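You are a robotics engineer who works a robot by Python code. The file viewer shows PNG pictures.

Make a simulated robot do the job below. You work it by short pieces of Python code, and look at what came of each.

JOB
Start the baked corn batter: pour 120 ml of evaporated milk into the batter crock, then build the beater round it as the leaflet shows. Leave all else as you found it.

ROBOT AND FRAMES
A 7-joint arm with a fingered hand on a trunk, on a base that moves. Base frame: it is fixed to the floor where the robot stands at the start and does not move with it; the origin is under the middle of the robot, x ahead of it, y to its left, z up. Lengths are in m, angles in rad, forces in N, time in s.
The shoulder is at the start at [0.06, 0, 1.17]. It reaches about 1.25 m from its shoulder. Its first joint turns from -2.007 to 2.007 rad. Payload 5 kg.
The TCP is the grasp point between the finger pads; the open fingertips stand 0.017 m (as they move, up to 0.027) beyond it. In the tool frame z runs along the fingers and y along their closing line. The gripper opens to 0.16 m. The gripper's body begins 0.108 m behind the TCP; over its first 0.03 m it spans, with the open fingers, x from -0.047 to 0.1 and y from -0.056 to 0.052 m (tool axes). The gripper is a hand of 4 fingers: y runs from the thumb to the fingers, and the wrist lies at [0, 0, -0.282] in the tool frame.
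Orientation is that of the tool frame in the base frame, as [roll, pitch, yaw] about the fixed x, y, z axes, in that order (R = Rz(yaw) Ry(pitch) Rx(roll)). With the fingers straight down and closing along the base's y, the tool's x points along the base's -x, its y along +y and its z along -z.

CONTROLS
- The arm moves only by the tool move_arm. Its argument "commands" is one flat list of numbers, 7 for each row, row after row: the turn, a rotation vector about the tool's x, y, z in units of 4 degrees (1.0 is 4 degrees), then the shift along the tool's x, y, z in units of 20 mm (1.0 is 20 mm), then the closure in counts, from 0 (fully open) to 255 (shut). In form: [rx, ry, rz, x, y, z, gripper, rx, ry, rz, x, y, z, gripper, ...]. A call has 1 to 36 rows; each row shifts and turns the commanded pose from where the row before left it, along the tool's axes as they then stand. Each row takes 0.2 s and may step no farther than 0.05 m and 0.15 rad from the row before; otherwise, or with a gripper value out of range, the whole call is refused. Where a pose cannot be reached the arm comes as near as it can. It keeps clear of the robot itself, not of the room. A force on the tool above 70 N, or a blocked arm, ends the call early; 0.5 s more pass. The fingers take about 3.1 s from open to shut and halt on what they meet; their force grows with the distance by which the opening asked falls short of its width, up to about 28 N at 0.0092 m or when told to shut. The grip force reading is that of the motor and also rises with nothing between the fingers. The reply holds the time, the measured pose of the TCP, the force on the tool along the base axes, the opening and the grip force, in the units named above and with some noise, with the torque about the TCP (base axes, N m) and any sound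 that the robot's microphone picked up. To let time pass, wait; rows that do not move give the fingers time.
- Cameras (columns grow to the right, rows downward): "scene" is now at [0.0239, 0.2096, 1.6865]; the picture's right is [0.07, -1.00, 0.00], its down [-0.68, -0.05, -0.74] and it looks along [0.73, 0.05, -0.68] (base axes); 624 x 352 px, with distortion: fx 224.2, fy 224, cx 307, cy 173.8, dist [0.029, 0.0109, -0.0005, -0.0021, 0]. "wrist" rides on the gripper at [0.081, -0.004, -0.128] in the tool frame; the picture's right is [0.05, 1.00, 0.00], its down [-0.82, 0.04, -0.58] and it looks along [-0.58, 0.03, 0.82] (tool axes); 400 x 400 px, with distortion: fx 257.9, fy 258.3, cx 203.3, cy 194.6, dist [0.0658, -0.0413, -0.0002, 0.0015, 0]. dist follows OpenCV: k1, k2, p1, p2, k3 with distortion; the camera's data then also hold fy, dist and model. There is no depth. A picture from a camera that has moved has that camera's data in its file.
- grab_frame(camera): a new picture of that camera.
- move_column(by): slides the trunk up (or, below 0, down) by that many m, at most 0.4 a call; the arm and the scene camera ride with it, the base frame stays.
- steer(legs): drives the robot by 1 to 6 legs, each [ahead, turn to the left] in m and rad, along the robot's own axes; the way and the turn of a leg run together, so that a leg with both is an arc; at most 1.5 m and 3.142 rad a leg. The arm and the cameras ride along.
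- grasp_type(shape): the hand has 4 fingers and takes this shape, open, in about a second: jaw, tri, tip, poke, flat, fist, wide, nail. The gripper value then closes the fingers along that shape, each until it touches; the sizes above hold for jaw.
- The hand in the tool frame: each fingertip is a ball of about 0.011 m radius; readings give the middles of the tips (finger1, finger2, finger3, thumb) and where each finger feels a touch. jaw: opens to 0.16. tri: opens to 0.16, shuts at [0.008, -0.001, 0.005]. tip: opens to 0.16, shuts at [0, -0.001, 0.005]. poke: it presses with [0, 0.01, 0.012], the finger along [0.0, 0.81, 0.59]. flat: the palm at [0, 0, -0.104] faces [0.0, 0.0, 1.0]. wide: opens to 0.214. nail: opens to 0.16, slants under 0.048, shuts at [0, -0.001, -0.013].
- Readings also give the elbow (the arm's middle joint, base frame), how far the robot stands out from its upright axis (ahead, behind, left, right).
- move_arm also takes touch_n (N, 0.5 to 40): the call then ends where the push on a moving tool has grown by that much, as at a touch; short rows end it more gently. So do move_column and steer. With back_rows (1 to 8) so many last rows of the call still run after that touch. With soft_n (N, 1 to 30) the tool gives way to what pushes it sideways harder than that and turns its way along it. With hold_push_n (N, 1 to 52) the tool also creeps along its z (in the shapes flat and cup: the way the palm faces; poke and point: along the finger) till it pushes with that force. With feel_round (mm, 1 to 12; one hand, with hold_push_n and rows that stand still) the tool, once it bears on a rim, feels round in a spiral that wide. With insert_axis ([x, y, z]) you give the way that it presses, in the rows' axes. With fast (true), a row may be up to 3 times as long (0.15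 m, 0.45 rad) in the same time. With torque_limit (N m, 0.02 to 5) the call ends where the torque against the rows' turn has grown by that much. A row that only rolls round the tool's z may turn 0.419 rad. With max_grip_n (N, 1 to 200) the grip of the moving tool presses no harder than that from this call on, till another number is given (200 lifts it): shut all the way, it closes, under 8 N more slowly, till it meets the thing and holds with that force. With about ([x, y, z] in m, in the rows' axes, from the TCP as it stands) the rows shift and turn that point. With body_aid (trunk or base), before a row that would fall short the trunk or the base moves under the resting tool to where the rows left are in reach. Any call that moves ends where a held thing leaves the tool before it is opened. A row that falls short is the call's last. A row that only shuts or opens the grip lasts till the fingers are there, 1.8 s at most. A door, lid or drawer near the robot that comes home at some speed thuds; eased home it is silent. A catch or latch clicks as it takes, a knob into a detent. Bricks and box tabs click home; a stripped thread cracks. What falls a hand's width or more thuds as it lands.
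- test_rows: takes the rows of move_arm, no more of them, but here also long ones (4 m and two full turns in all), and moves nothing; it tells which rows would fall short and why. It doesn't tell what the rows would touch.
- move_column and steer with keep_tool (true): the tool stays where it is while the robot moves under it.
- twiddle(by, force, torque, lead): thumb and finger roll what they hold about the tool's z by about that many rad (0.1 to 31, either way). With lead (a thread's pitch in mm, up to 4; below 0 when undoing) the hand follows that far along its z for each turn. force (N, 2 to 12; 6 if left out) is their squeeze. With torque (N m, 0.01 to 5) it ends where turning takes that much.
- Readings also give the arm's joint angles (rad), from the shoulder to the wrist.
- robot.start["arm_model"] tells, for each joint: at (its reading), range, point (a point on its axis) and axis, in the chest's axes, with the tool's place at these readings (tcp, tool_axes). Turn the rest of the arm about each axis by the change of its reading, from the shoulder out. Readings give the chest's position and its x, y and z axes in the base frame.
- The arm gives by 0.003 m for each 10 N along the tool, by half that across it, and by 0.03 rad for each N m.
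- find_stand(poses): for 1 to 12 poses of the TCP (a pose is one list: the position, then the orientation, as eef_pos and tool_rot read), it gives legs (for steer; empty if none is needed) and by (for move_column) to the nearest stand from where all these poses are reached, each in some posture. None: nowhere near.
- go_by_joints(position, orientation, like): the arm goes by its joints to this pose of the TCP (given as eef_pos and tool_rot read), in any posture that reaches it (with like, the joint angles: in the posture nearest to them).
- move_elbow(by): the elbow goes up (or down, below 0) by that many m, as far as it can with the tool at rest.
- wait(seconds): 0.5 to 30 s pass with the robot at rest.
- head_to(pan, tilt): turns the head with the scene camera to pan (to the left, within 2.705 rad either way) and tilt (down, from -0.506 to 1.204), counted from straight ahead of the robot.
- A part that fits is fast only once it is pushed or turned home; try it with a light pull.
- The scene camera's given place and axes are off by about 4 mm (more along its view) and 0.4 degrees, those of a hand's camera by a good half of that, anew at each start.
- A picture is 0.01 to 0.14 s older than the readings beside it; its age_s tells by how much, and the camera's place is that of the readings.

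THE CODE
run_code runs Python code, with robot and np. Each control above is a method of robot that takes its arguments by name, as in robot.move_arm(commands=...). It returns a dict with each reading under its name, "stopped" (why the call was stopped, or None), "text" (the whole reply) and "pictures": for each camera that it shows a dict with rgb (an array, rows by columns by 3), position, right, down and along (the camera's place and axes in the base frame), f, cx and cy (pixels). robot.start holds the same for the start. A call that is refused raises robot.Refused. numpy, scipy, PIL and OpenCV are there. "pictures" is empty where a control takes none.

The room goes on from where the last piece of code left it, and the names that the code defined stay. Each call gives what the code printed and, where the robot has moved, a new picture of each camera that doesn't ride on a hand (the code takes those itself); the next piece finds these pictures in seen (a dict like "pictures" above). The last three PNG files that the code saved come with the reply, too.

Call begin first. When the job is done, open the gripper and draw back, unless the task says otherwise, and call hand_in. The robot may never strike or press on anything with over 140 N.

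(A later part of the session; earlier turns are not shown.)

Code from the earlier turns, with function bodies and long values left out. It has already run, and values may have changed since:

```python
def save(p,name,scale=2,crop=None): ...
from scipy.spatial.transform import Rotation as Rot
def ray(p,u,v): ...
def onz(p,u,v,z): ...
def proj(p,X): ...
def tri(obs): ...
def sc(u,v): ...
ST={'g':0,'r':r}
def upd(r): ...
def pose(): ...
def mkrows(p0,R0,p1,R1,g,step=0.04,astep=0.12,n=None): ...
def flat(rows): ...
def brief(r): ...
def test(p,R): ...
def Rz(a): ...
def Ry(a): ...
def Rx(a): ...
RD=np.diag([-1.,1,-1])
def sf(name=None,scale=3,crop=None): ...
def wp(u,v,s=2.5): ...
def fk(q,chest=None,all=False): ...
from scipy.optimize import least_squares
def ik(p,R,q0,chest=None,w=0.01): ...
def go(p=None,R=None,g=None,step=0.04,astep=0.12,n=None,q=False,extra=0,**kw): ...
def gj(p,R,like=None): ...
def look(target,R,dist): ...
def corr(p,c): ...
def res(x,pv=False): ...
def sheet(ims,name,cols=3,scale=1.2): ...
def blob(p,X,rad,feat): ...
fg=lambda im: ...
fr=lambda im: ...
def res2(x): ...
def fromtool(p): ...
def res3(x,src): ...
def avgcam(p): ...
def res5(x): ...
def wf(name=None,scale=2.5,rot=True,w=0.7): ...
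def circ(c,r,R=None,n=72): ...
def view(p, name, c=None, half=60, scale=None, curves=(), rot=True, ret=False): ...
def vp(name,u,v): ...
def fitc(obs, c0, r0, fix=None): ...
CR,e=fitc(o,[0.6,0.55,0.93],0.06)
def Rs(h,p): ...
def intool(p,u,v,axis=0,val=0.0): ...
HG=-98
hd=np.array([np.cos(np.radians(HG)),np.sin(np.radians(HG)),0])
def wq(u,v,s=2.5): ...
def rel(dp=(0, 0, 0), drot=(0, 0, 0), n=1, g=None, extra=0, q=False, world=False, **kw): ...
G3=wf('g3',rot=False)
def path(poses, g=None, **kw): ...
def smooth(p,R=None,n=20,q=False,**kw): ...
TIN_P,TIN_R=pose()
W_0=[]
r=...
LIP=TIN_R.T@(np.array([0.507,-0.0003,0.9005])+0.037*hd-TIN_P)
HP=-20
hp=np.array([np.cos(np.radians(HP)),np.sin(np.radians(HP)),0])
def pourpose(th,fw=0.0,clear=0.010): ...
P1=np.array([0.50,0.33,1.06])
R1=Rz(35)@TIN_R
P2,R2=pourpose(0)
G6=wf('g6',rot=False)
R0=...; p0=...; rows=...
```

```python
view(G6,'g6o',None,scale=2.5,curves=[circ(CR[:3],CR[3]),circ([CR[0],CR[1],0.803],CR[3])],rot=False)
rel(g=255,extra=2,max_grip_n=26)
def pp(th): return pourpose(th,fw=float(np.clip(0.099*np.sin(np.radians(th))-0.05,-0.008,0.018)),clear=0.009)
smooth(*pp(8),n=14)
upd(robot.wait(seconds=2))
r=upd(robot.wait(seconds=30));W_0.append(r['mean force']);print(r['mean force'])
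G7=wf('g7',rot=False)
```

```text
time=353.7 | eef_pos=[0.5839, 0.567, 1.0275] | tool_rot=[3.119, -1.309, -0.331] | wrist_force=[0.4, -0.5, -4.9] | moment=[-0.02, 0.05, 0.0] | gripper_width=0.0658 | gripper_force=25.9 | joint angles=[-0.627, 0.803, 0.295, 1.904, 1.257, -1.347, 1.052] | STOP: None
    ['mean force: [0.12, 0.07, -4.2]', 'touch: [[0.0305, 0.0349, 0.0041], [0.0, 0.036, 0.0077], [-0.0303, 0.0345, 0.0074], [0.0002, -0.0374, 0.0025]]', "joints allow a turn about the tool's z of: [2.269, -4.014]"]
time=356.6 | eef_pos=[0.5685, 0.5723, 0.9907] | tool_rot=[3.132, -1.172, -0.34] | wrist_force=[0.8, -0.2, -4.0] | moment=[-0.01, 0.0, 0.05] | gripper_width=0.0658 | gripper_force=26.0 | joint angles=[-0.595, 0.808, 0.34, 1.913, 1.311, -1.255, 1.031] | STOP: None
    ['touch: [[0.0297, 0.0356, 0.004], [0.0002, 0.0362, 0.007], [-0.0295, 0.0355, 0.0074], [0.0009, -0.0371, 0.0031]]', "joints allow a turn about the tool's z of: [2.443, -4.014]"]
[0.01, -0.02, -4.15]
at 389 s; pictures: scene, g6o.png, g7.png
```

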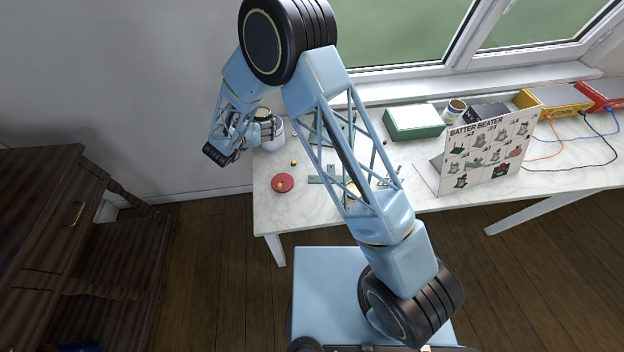

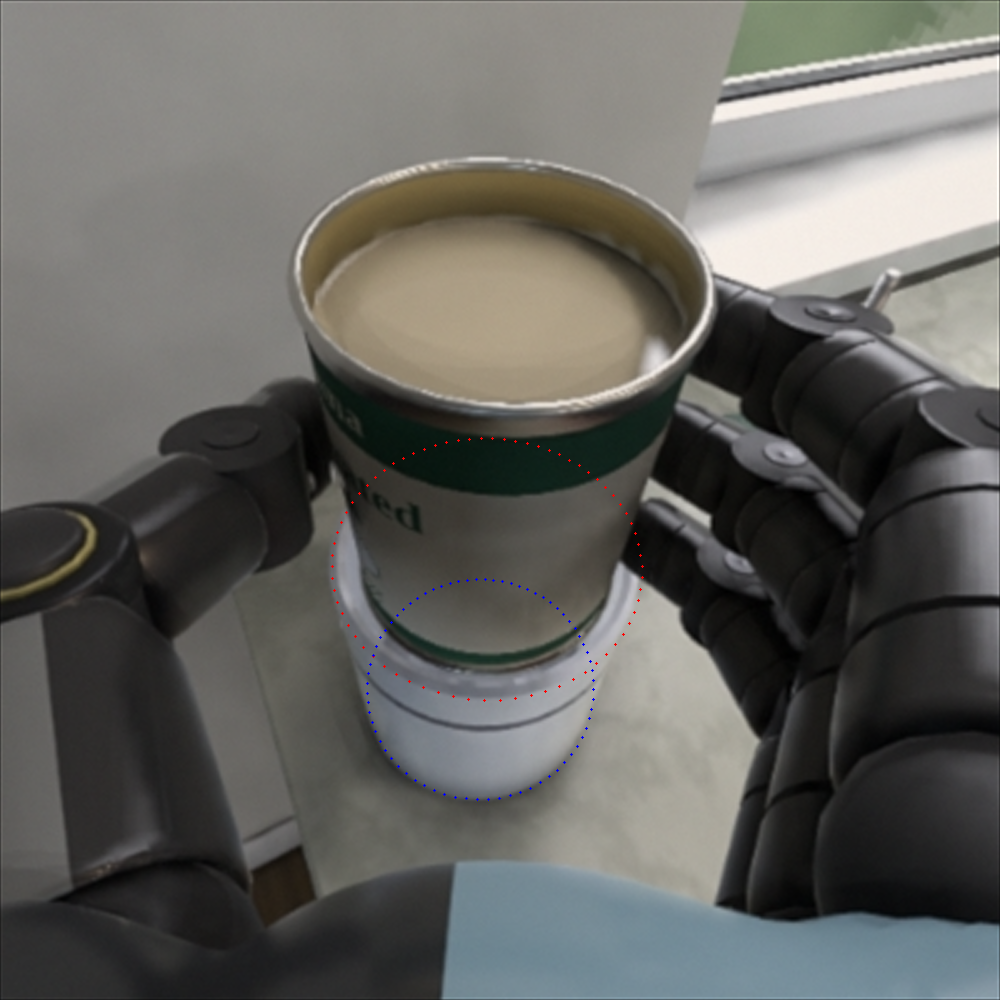

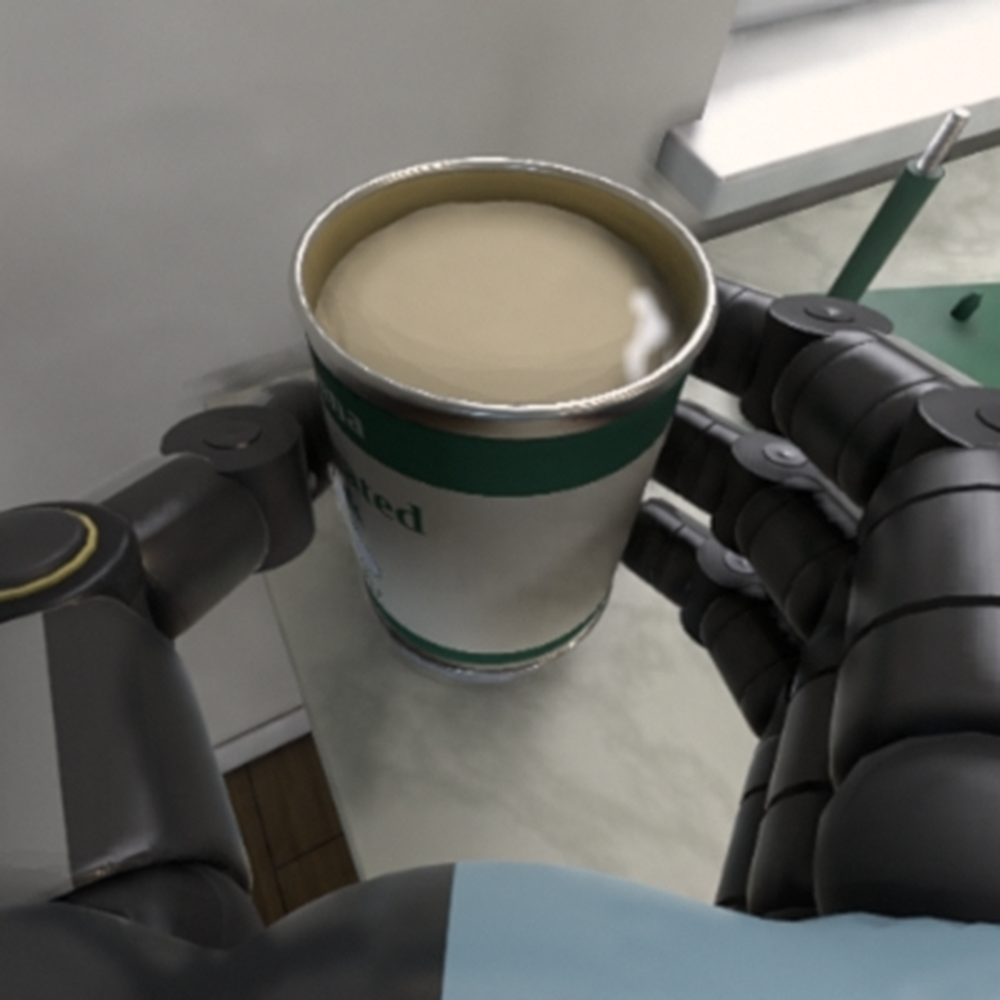

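```python
def tilt(a,b,n):
    t=np.arange(1,n+1)/n;s=0.6*t+0.4*(t-np.sin(2*np.pi*t)/(2*np.pi))
    return path([pp(a+(b-a)*k) for k in s])
F=[]
tilt(8,30,24);F.append(wf(w=0));Sa=sf()
tilt(30,40,18);F.append(wf(w=0));Sb=sf()
F.append(wf(w=1.5));F.append(wf(w=1.5))
tilt(40,30,6)
upd(robot.wait(seconds=1.5))
r=upd(robot.wait(seconds=30));print(r['mean force'],r['text'])
sheet([f['rgb'] for f in F],'pour',2,1.6)
save(Sb,'s',8,(220,90,310,170))
```

```text
[0.0, 0.0, -3.49] time: 435.9
eef_pos: [0.5651, 0.5751, 0.9994]
tool_rot: [-3.14, -0.779, -0.352]
wrist_force: [-0.3, 0.0, -4.1]
mean force: [0.0, 0.0, -3.49]
moment: [0.01, 0.0, 0.01]
gripper_width: 0.0658
gripper_force: 25.5
shape: jaw
fingertips: [[0.0297, 0.0417, 0.0064], [-0.0001, 0.0438, 0.0059], [-0.0301, 0.0424, 0.0052], [-0.0011, -0.0461, 0.0041]]
touch: [[0.0301, 0.0344, 0.0042], [-0.0001, 0.0361, 0.0068], [-0.0301, 0.0338, 0.0072], [0.0004, -0.0371, 0.0027]]
joint angles: [-0.41, 0.702, 0.485, 1.855, 1.639, -0.967, 0.668]
elbow: [0.2305, 0.3481, 1.5243]
trunk travel left (down, up): [-0.525, 0.465]
robot x, y, heading: [-0.1432, 0.1932, -0.009]
stands out: [0.746, 0.31, 0.521, 0.35]
chest position: [-0.1446, 0.1947, 1.1693]
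chest axes: [[0.9999, -0.0104, -0.0003], [0.0104, 0.9999, -0.0003], [0.0003, 0.0003, 1.0]]
head pan, tilt: [0.0, 1.0]
at 436 s; pictures: scene, pour.png, s.png
```

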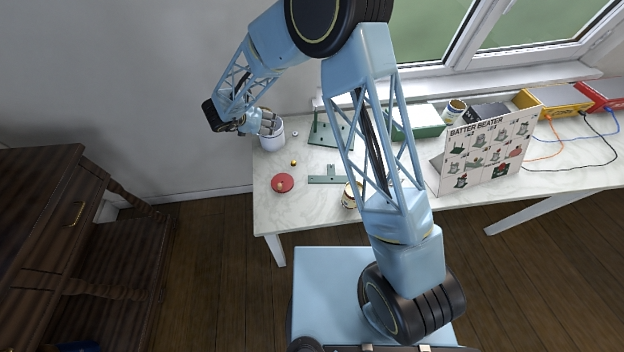

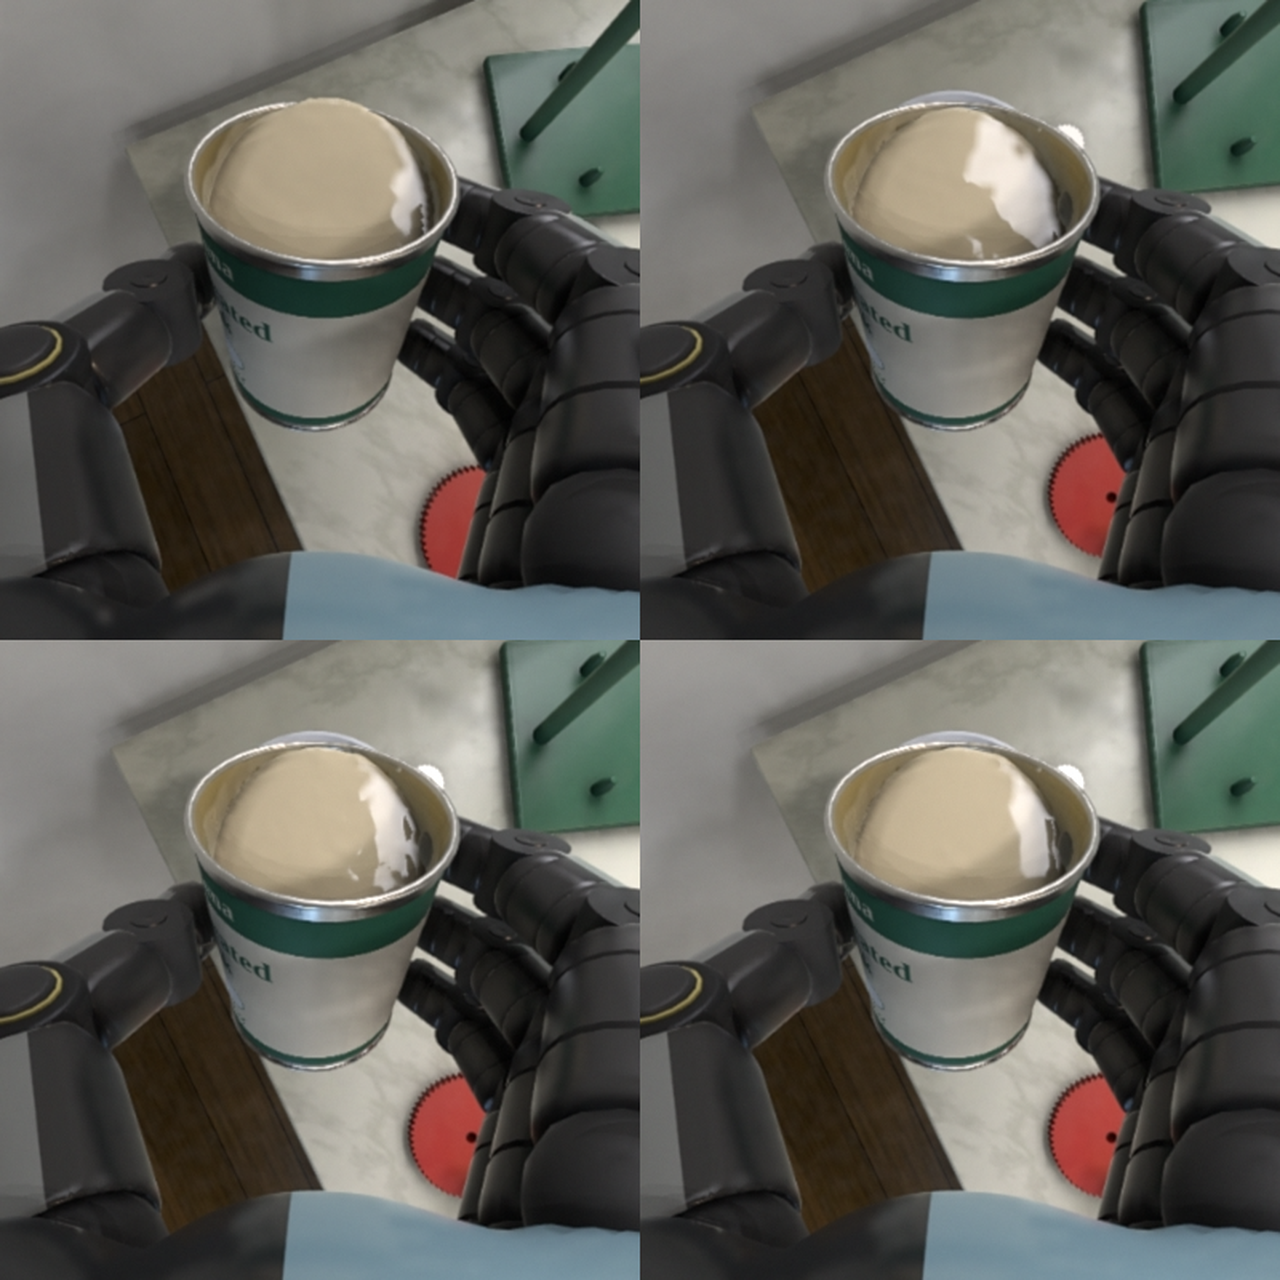

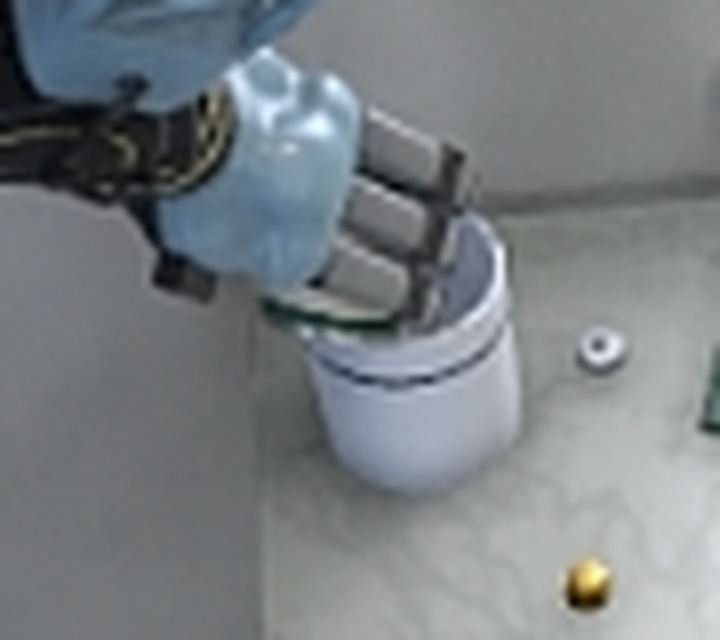

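```python
tilt(30,0,24)
upd(robot.wait(seconds=2))
G8=wf('g8',rot=False)
P2,R2=pp(0)
smooth(P2-0.11*hp+[0,0,0.03],R2,n=20)
Sa=sf('s',8,(220,90,330,190))
```

```text
time=448.2 | eef_pos=[0.4722, 0.6076, 1.0136] | tool_rot=[-3.139, -1.301, -0.36] | wrist_force=[-0.4, 0.2, -4.3] | moment=[0.0, 0.01, 0.0] | gripper_width=0.0657 | gripper_force=26.3 | joint angles=[-0.75, 0.803, 0.365, 1.99, 1.381, -1.48, 1.141] | STOP: None
    ['touch: [[0.0299, 0.0352, 0.0048], [0.0, 0.036, 0.0075], [-0.0301, 0.0352, 0.0073], [0.0003, -0.0372, 0.0024]]', "joints allow a turn about the tool's z of: [1.92, -4.189]"]
at 448 s; pictures: scene, g8.png, s.png
```

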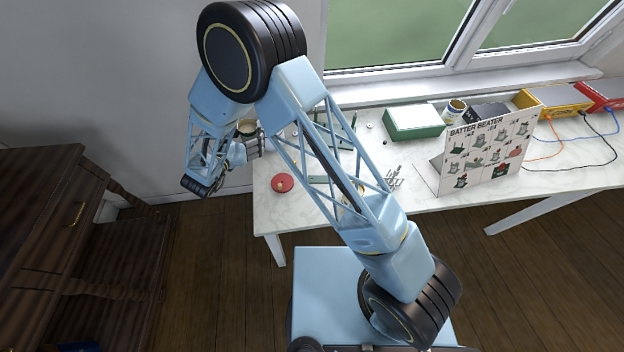

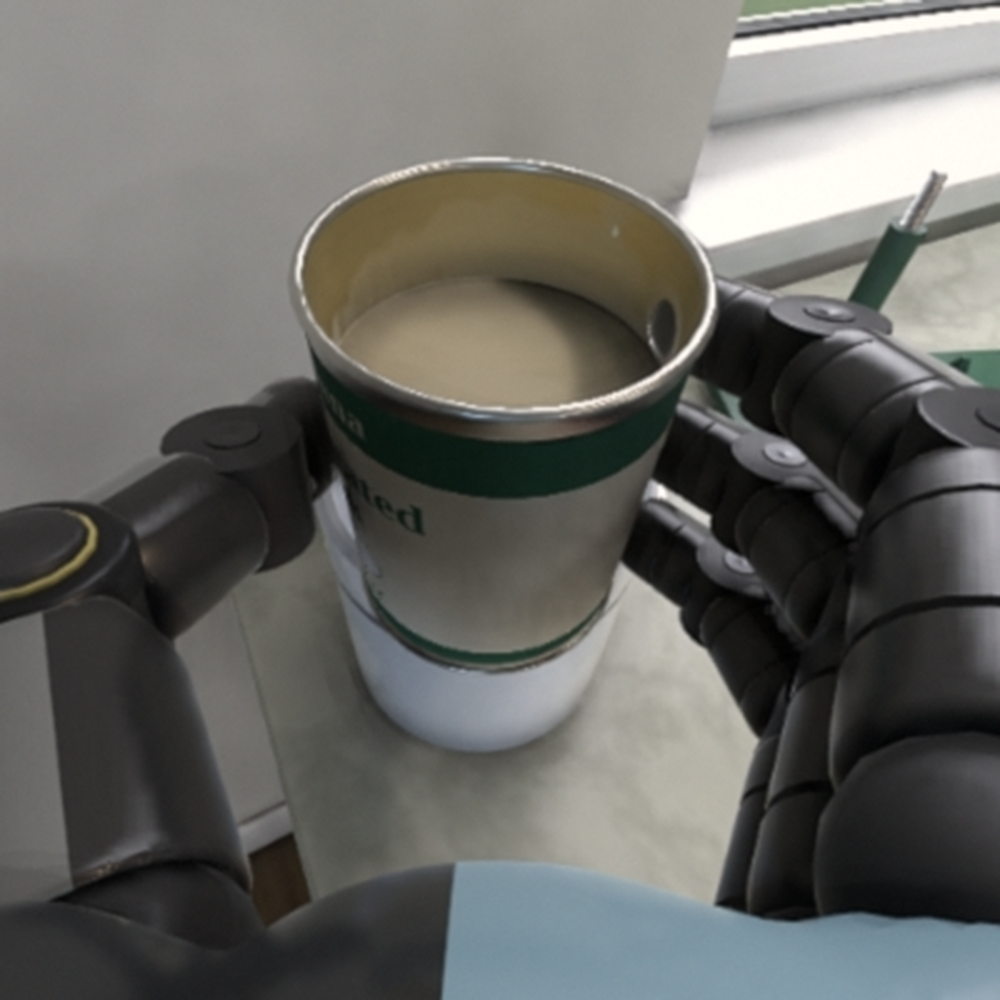

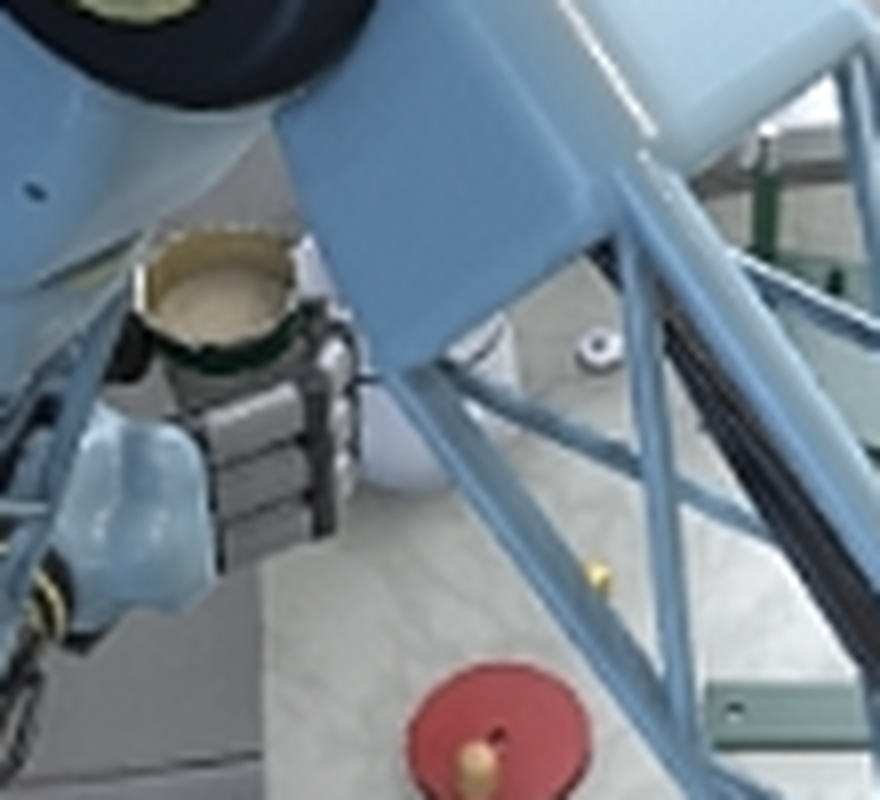

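```python
def raydist_circle(p,uv,c,ax,r):
    o,d=ray(p,*uv);t=np.dot(c-o,ax)/np.dot(d,ax);return np.linalg.norm(o+t*d-c)-r
def tinfit(p,rim,bot,milk,ri=0.036):
    P=p['tp']+p['tR']@(TIN_R.T@(np.array([0.507,-0.0003,0.9005])-TIN_P))
    def f(x):
        ax=np.array([x[3],x[4],1]);ax/=np.linalg.norm(ax)
        return [raydist_circle(p,wq(*a),x[:3],ax,0.038) for a in rim]+[raydist_circle(p,wq(*a),x[:3]-0.0935*ax,ax,0.038) for a in bot]
    s=least_squares(f,np.r_[P,0,0],x_scale=.001);x=s.x;ax=np.array([x[3],x[4],1]);ax/=np.linalg.norm(ax)
    hs=[]
    for a in milk:
        o,d=ray(p,*wq(*a));o2=o-x[:3];o2-=ax*(o2@ax);d2=d-ax*(d@ax)
        t=max(np.roots([d2@d2,2*o2@d2,o2@o2-ri**2]).real);hs.append(x[2]-(o+t*d)[2])
    return x,np.std(s.fun),np.array(hs)
print(tinfit(G3,[(485,157),(287,270),(718,285),(365,179),(635,186)],[(490,674),(359,580),(615,590),(415,658),(565,655)],[(490,211),(400,228),(600,232)]))
print(tinfit(G6,[(485,156),(288,272),(719,288),(365,179),(635,186)],[(490,673),(361,580),(614,590),(415,656),(565,654)],[(490,215),(400,230),(600,238)]))
print(tinfit(G8,[(487,156),(291,272),(721,290),(368,178),(637,186)],[(490,673),(362,580),(615,590),(415,656),(565,654)],[(490,277),(400,291),(600,303)]))
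```

```text
(array([ 0.5081,  0.0006,  0.9011, -0.0023, -0.0186]), np.float64(0.00038326482190221894), array([0.0115, 0.0122, 0.0114]))
(array([0.5867, 0.5665, 1.076 , 0.0029, 0.0018]), np.float64(0.00039247864058180015), array([0.012 , 0.0123, 0.0122]))
(array([ 0.5782,  0.5686,  1.0339,  0.0082, -0.0017]), np.float64(0.0004192705543280328), array([0.0279, 0.0269, 0.0279]))
at 448 s; pictures: none, as the robot has not moved
```

```python
smooth(P2+[0,0,0.02],R2,n=20,q=True)
smooth(*pp(5),n=8,q=True)
tilt(5,37,22)
F=[]
tilt(37,50.5,24);F.append(wf(w=0))
F.append(wf(w=1.5));F.append(wf(w=1.5))
tilt(50.5,41,6)
upd(robot.wait(seconds=1.5))
r=upd(robot.wait(seconds=30));print(r['mean force']);F.append(wf(w=0))
sheet([f['rgb'] for f in F],'pour',2,1.6)
```

```text
[0.0, 0.0, -3.06]
at 501 s; pictures: scene, pour.png
```

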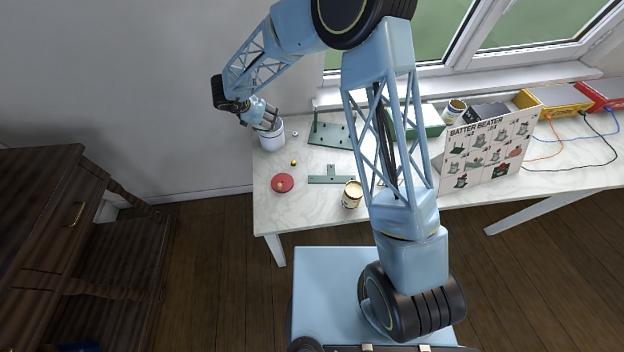

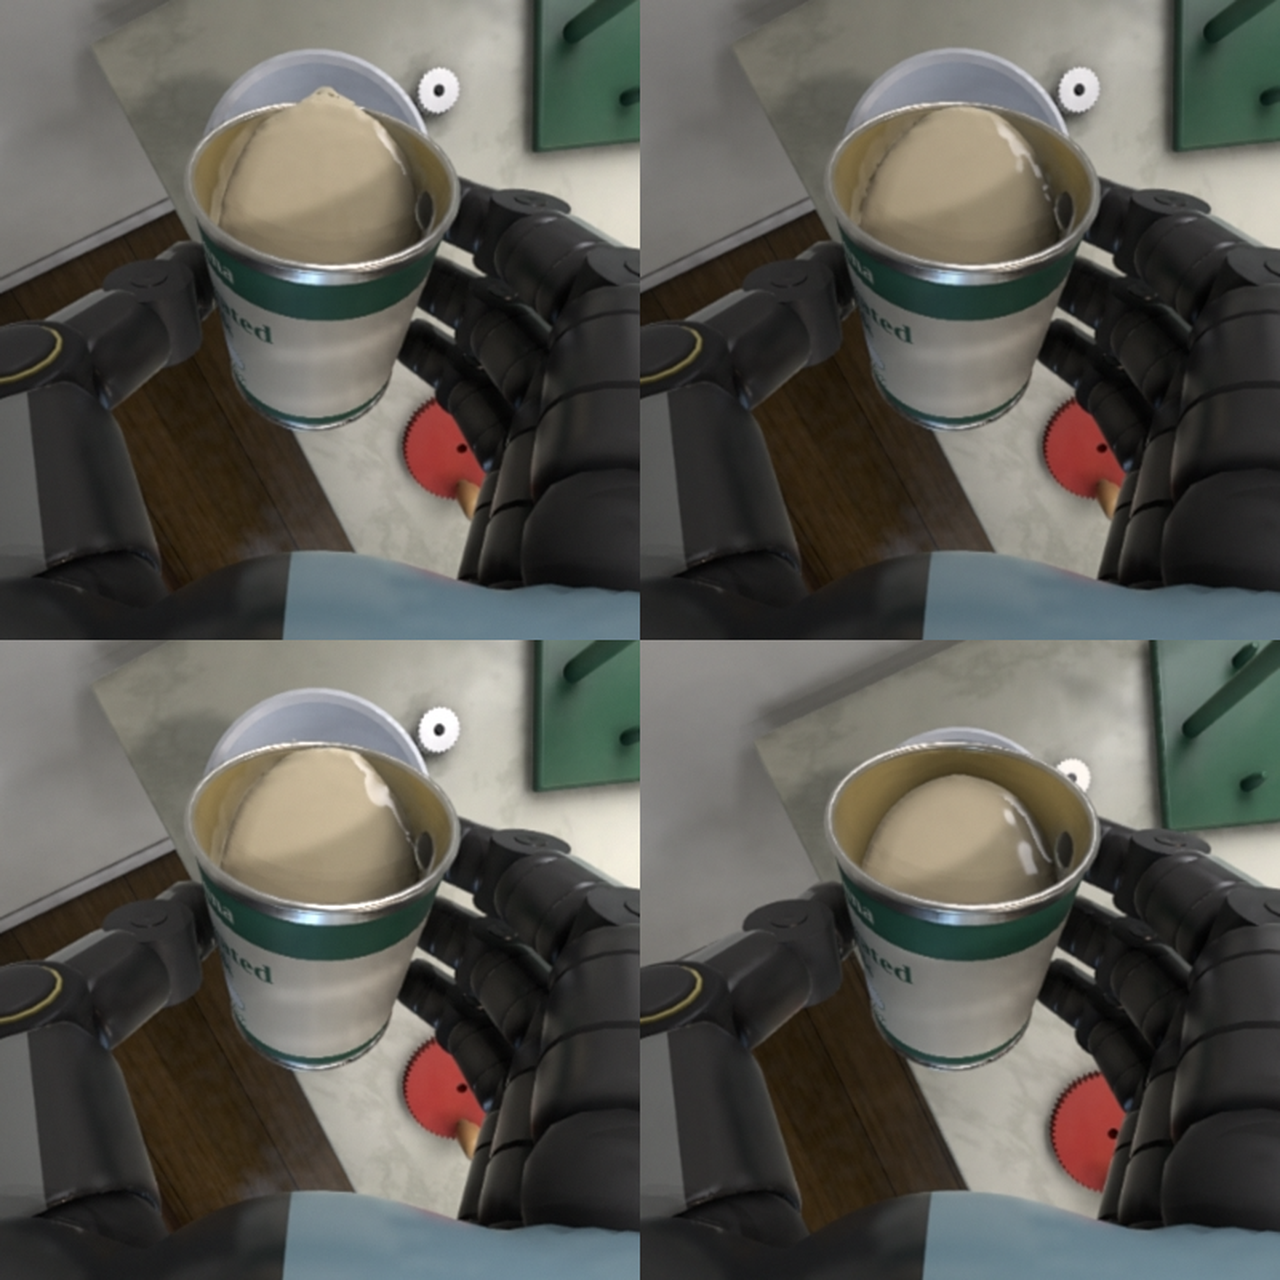

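```python
r=upd(robot.wait(seconds=30));print(r['mean force'])
tilt(41,53.3,18);F=[wf(w=0)]
F.append(wf(w=1.5));F.append(wf(w=1.5));print(ST['r']['tool_rot'])
tilt(53.3,43,6)
upd(robot.wait(seconds=1.5))
for i in range(2):
    r=upd(robot.wait(seconds=30));print(r['mean force'])
F.append(wf(w=0))
sheet([f['rgb'] for f in F],'pour',2,1.3)
```

```text
[0.04, 0.0, -3.03]
[3.135, -0.379, -0.343]
[0.05, 0.03, -2.83]
[-0.03, 0.01, -2.9]
at 601 s; pictures: scene, pour.png
```

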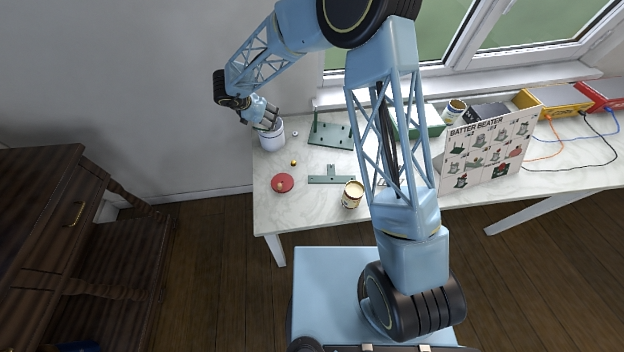

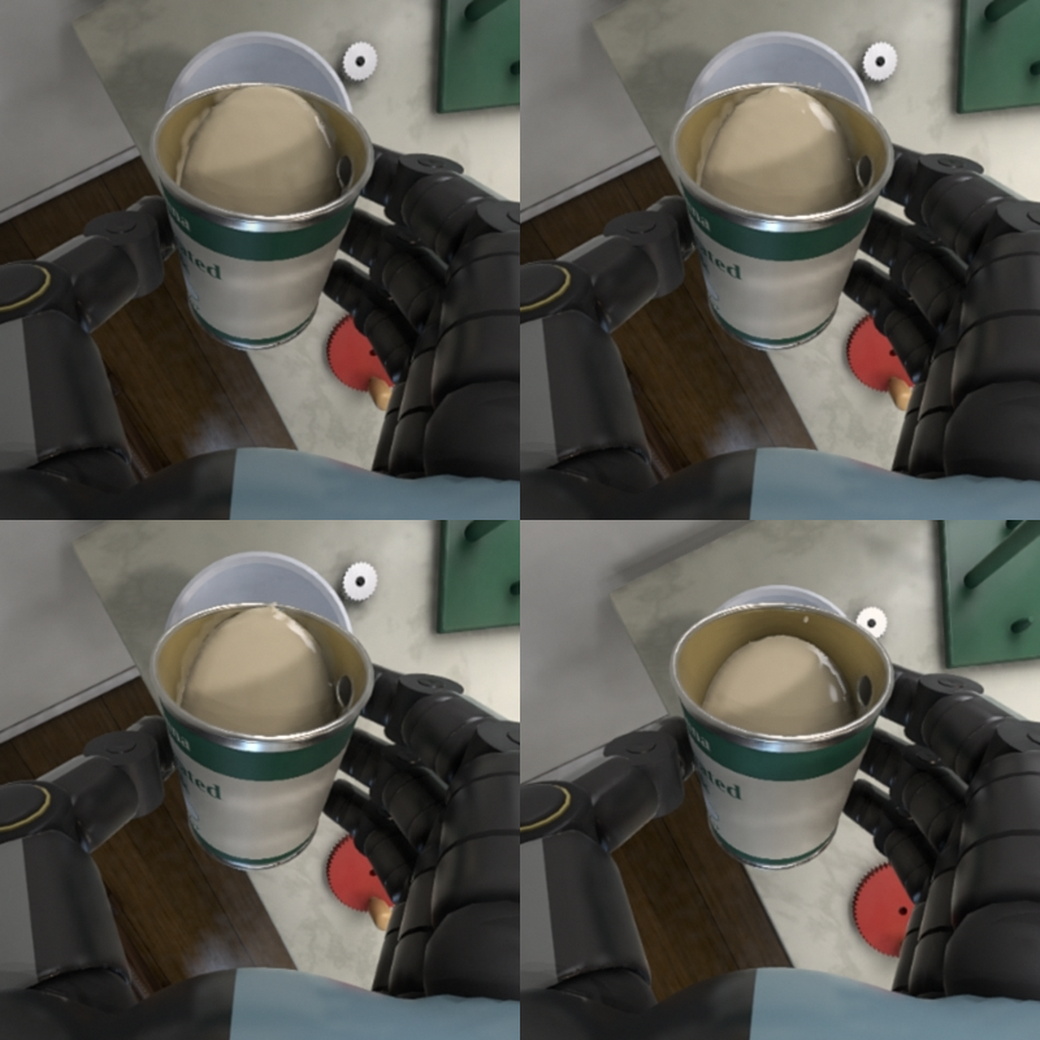

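```python
tilt(43,0,30)
upd(robot.wait(seconds=2))
r=upd(robot.wait(seconds=30));print(r['mean force'])
G9=wf('g9',rot=False)
smooth(pp(0)[0]+[0,0,0.06],pp(0)[1],n=10)
smooth(P1,R1,n=30)
```

```text
[-0.04, 0.04, -2.82]
time=643.3 | eef_pos=[0.5752, 0.5702, 1.0442] | tool_rot=[3.132, -1.305, -0.343] | wrist_force=[0.3, -0.1, -2.5] | moment=[-0.01, 0.02, -0.02] | gripper_width=0.0653 | gripper_force=26.4 | joint angles=[-0.635, 0.768, 0.298, 1.922, 1.278, -1.342, 1.038] | STOP: None
    ['touch: [[0.03, 0.0353, 0.0044], [-0.0003, 0.0361, 0.0073], [-0.0297, 0.0352, 0.0068], [0.0, -0.0371, 0.0029]]', "joints allow a turn about the tool's z of: [2.269, -4.014]"]
time=649.4 | eef_pos=[0.4999, 0.3303, 1.0594] | tool_rot=[3.14, -1.303, -1.098] | wrist_force=[0.2, 0.3, -2.4] | moment=[0.01, 0.0, 0.01] | gripper_width=0.0653 | gripper_force=25.9 | joint angles=[-0.497, 0.707, 0.248, 1.986, 1.799, -1.559, 1.15] | STOP: None
    ['touch: [[0.0299, 0.0355, 0.003], [0.0004, 0.036, 0.0067], [-0.03, 0.0354, 0.0079], [0.0002, -0.0372, 0.0024]]', "joints allow a turn about the tool's z of: [1.92, -4.189]"]
at 649 s; pictures: scene, g9.png
```

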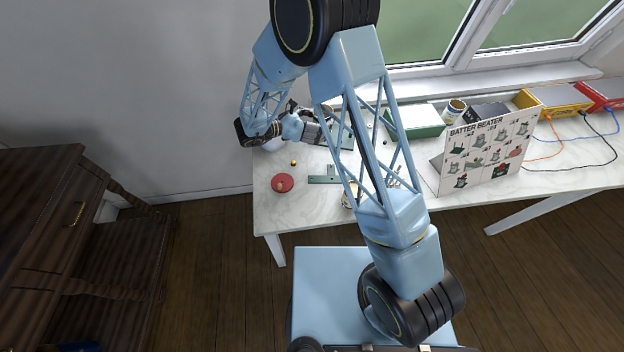

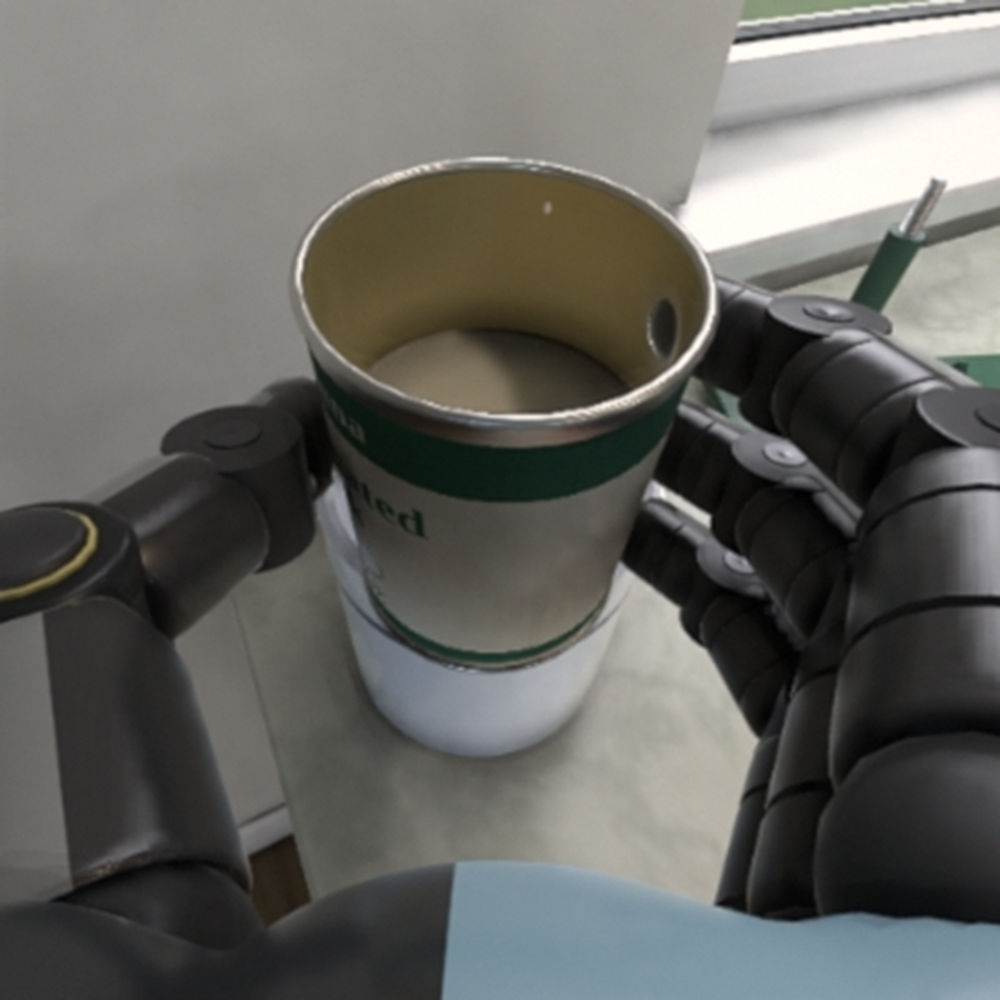

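```python
x,e,hs=tinfit(G9,[(487,155),(290,274),(722,293),(368,178),(637,186)],[(490,673),(363,580),(614,590),(415,656),(565,654)],[(490,328),(400,344),(590,355)]);print(x,e,hs,(hs.mean()-0.012)*np.pi*0.036**2*1e6)
RP=Rot.from_rotvec(np.cross([0,0,1],hd)*np.radians(1.5)).as_matrix()@TIN_R
smooth(TIN_P+[0,0.02,0.2],RP,n=30)
smooth(TIN_P+[0,0,0.012],RP,n=22)
r=go(TIN_P+[0,0,-0.006],RP,step=0.0015,touch_n=4)
r=upd(robot.wait(seconds=2));print(r['mean force'],r['eef_pos'])
G=wf('g',rot=False)
```

```text
[ 0.5789  0.569   1.0362 -0.006   0.0082] 0.00048520750131851316 [0.0427 0.0414 0.0431] 123.718996455322
time=655.5 | eef_pos=[0.506, 0.0237, 1.0514] | tool_rot=[-3.131, -1.281, -1.719] | wrist_force=[0.0, 0.1, -2.4] | moment=[-0.01, 0.02, -0.01] | gripper_width=0.0652 | gripper_force=26.4 | joint angles=[-0.133, 0.738, 0.04, 1.878, 1.95, -1.484, 1.079] | STOP: None
    ['touch: [[0.029, 0.0349, 0.004], [0.0006, 0.0361, 0.007], [-0.0298, 0.0346, 0.0069], [0.0003, -0.037, 0.0028]]', "joints allow a turn about the tool's z of: [2.618, -4.189]"]
time=660.2 | eef_pos=[0.5089, 0.0048, 0.8645] | tool_rot=[3.117, -1.275, -1.695] | wrist_force=[-0.5, -0.2, -2.3] | moment=[0.01, -0.03, -0.01] | gripper_width=0.0652 | gripper_force=26.0 | joint angles=[-0.12, 1.068, 0.016, 1.768, 1.909, -1.381, 1.267] | STOP: None
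    ['touch: [[0.0288, 0.0351, 0.0041], [-0.0001, 0.0362, 0.007], [-0.0302, 0.035, 0.0076], [0.0005, -0.0364, 0.0024]]', "joints allow a turn about the tool's z of: [2.269, -4.363]"]
time=662.7 | eef_pos=[0.5086, 0.0054, 0.8541] | tool_rot=[3.138, -1.277, -1.707] | wrist_force=[1.3, -0.8, -0.6] | moment=[0.08, 0.02, 0.04] | gripper_width=0.0652 | gripper_force=26.0 | joint angles=[-0.126, 1.086, 0.014, 1.765, 1.901, -1.374, 1.285] | STOP: stopped in row 10: the force on the tool changed by as much as was asked; the commanded pose now lies on the row's line, as far along as the tool got
    ['touch: [[0.0284, 0.0355, 0.0041], [-0.0001, 0.0364, 0.0069], [-0.0301, 0.035, 0.0071], [0.0, -0.0368, 0.0026]]', "joints allow a turn about the tool's z of: [2.269, -4.363]", "stopped in row 10: the force on the tool changed by as much as was asked; the commanded pose now lies on the row's line, as far along as the tool got"]
[-0.28, -0.78, 0.15] [0.5086, 0.0055, 0.8541]
at 665 s; pictures: scene, g.png
```

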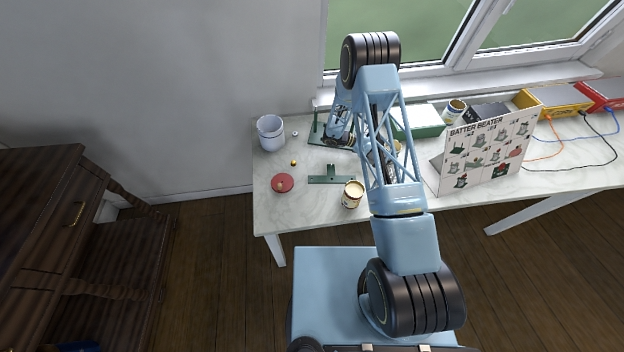

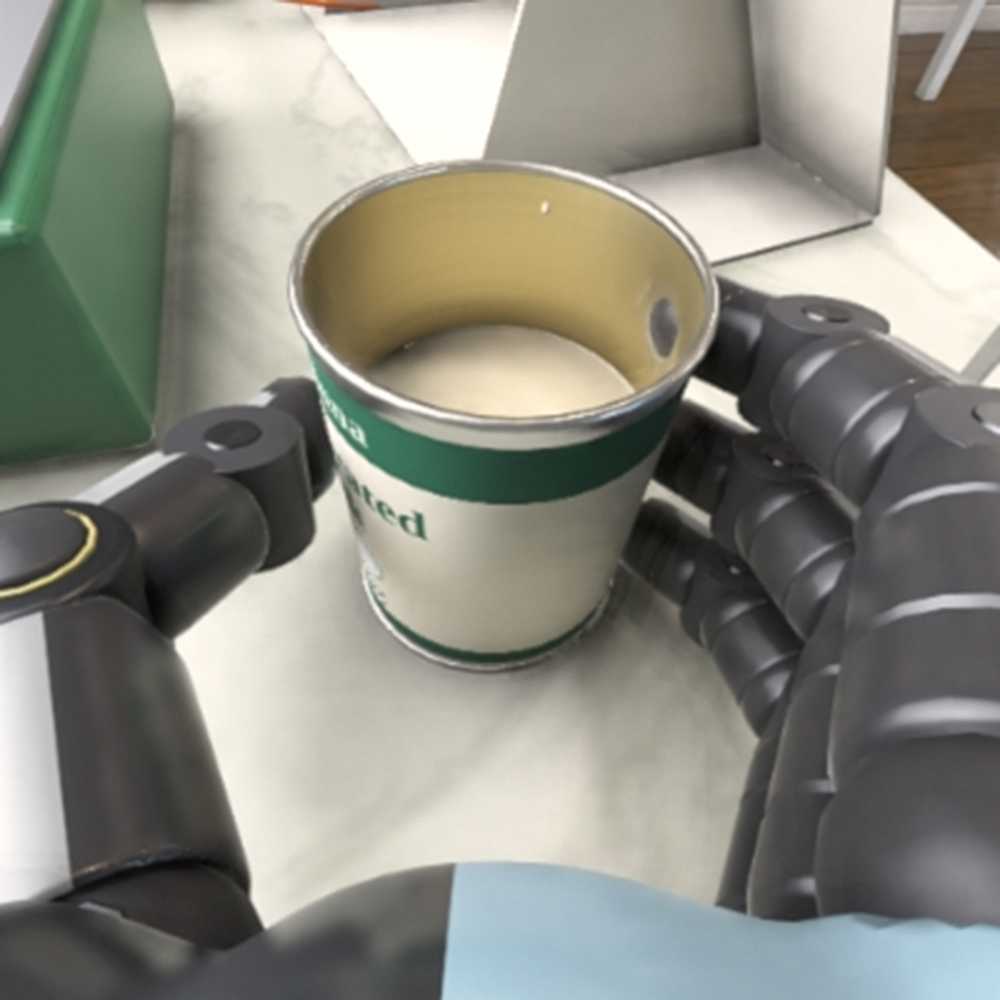

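```python
rel(g=140,extra=2,q=True);rel(g=100,extra=2)
p,R=pose()
go(p-0.07*hd+[0,0,0.01],R,step=0.012,touch_n=5)
G=wf('g',rot=False)
go([0.5,0.10,1.16],R)
```

```text
time=668.0 | eef_pos=[0.5086, 0.0056, 0.8538] | tool_rot=[3.141, -1.28, -1.709] | wrist_force=[-0.6, -0.2, 0.6] | moment=[0.03, 0.02, 0.02] | gripper_width=0.0952 | gripper_force=0.1 | joint angles=[-0.126, 1.087, 0.012, 1.763, 1.901, -1.375, 1.286] | STOP: None
    ['mean force: [0.11, 0.2, -0.26]', "joints allow a turn about the tool's z of: [2.269, -4.363]"]
time=671.2 | eef_pos=[0.5185, 0.0758, 0.8649] | tool_rot=[3.141, -1.28, -1.709] | wrist_force=[0.2, -0.8, 0.0] | moment=[-0.02, 0.02, 0.03] | gripper_width=0.0952 | gripper_force=0.1 | joint angles=[-0.194, 1.086, 0.061, 1.712, 1.976, -1.456, 1.265] | STOP: None
    ["joints allow a turn about the tool's z of: [2.269, -4.363]"]
time=674.4 | eef_pos=[0.5001, 0.1004, 1.158] | tool_rot=[3.139, -1.28, -1.709] | wrist_force=[0.4, -0.3, 0.6] | moment=[-0.01, 0.0, 0.0] | gripper_width=0.0955 | gripper_force=0.0 | joint angles=[-0.211, 0.592, 0.093, 1.843, 2.042, -1.641, 0.951] | STOP: None
    ["joints allow a turn about the tool's z of: [2.094, -4.014]"]
at 674 s; pictures: scene, g.png
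```

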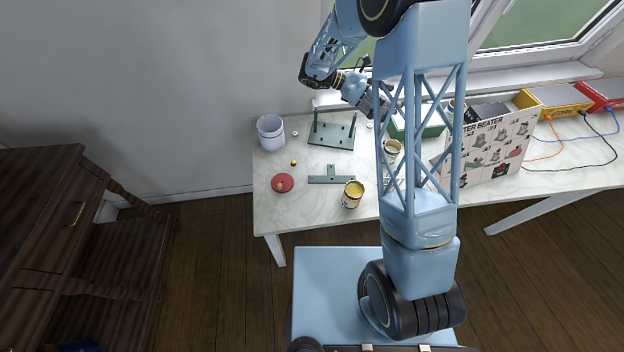

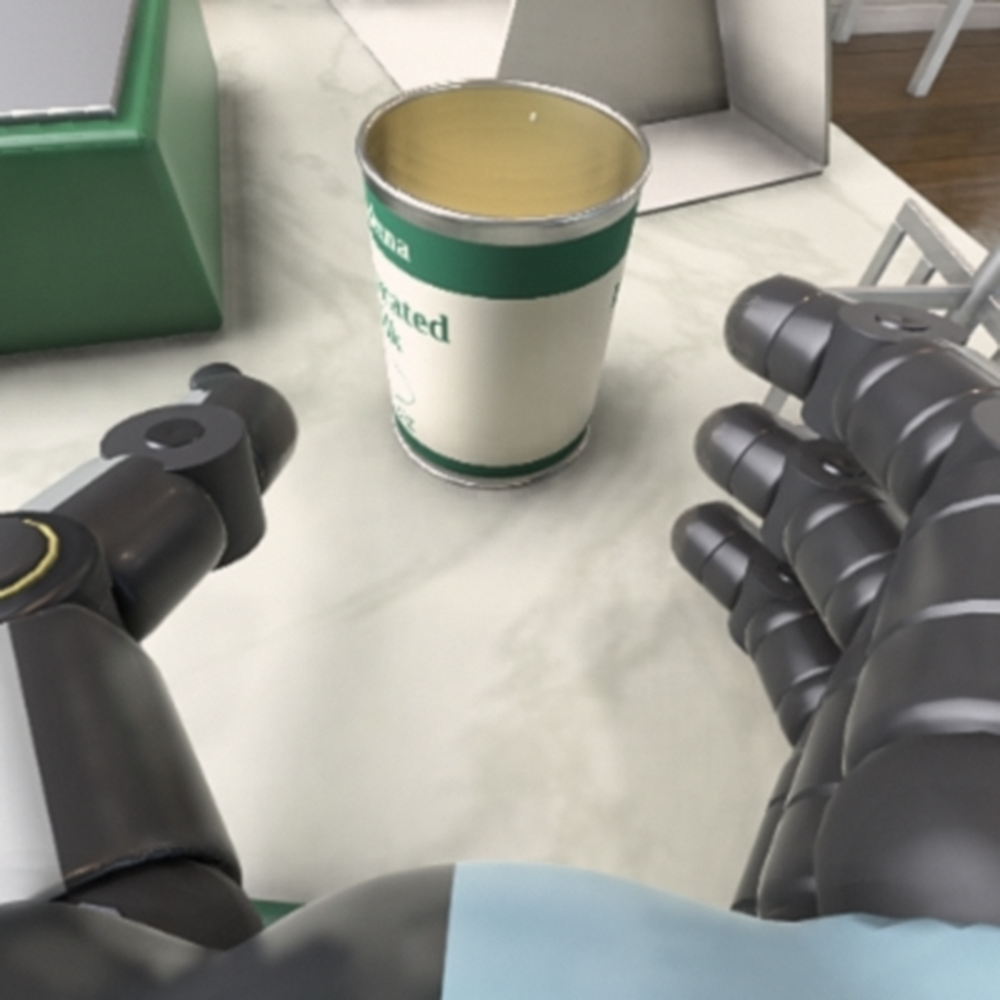

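```python
go([0.48,0.2,1.16],R,q=True)
P=np.array([0.48,0.3,1.16]);q,e=ik(P,RD,[-0.15,0.3,0,2,0,0.9,-1.4]);print(q,e)
gj(P,RD,q)
R=Rz(10)@Ry(25)@RD;P=look((0.625,0.553,0.82),R,0.36);print(P)
go(P,R,g=0)
K1=wf('k1')
view(K1,'k1z',np.array([CR[0],CR[1],0.86]),80)
```

```text
[-0.1805  0.2359  0.0195  1.8822 -0.0057  1.0233 -1.3787] 2.700588756926854e-05
time=681.8 | eef_pos=[0.4807, 0.3005, 1.161] | tool_rot=[3.14, 0.002, -3.141] | wrist_force=[-0.3, 0.0, -0.2] | moment=[0.01, -0.01, 0.01] | gripper_width=0.0956 | gripper_force=0.2 | joint angles=[-0.178, 0.236, 0.021, 1.883, -0.005, 1.021, -1.381] | STOP: None
[0.5823 0.5384 1.0239]
time=684.7 | eef_pos=[0.5814, 0.5355, 1.0234] | tool_rot=[-3.138, -0.44, -2.968] | wrist_force=[0.6, 0.0, -0.8] | moment=[0.03, 0.01, -0.02] | gripper_width=0.1599 | gripper_force=0.0 | joint angles=[-0.374, 0.941, 0.147, 1.061, 0.005, 1.566, -1.272] | STOP: None
    ["joints allow a turn about the tool's z of: [4.712, -2.094]"]
at 685 s; pictures: scene, k1.png, k1z.png
```

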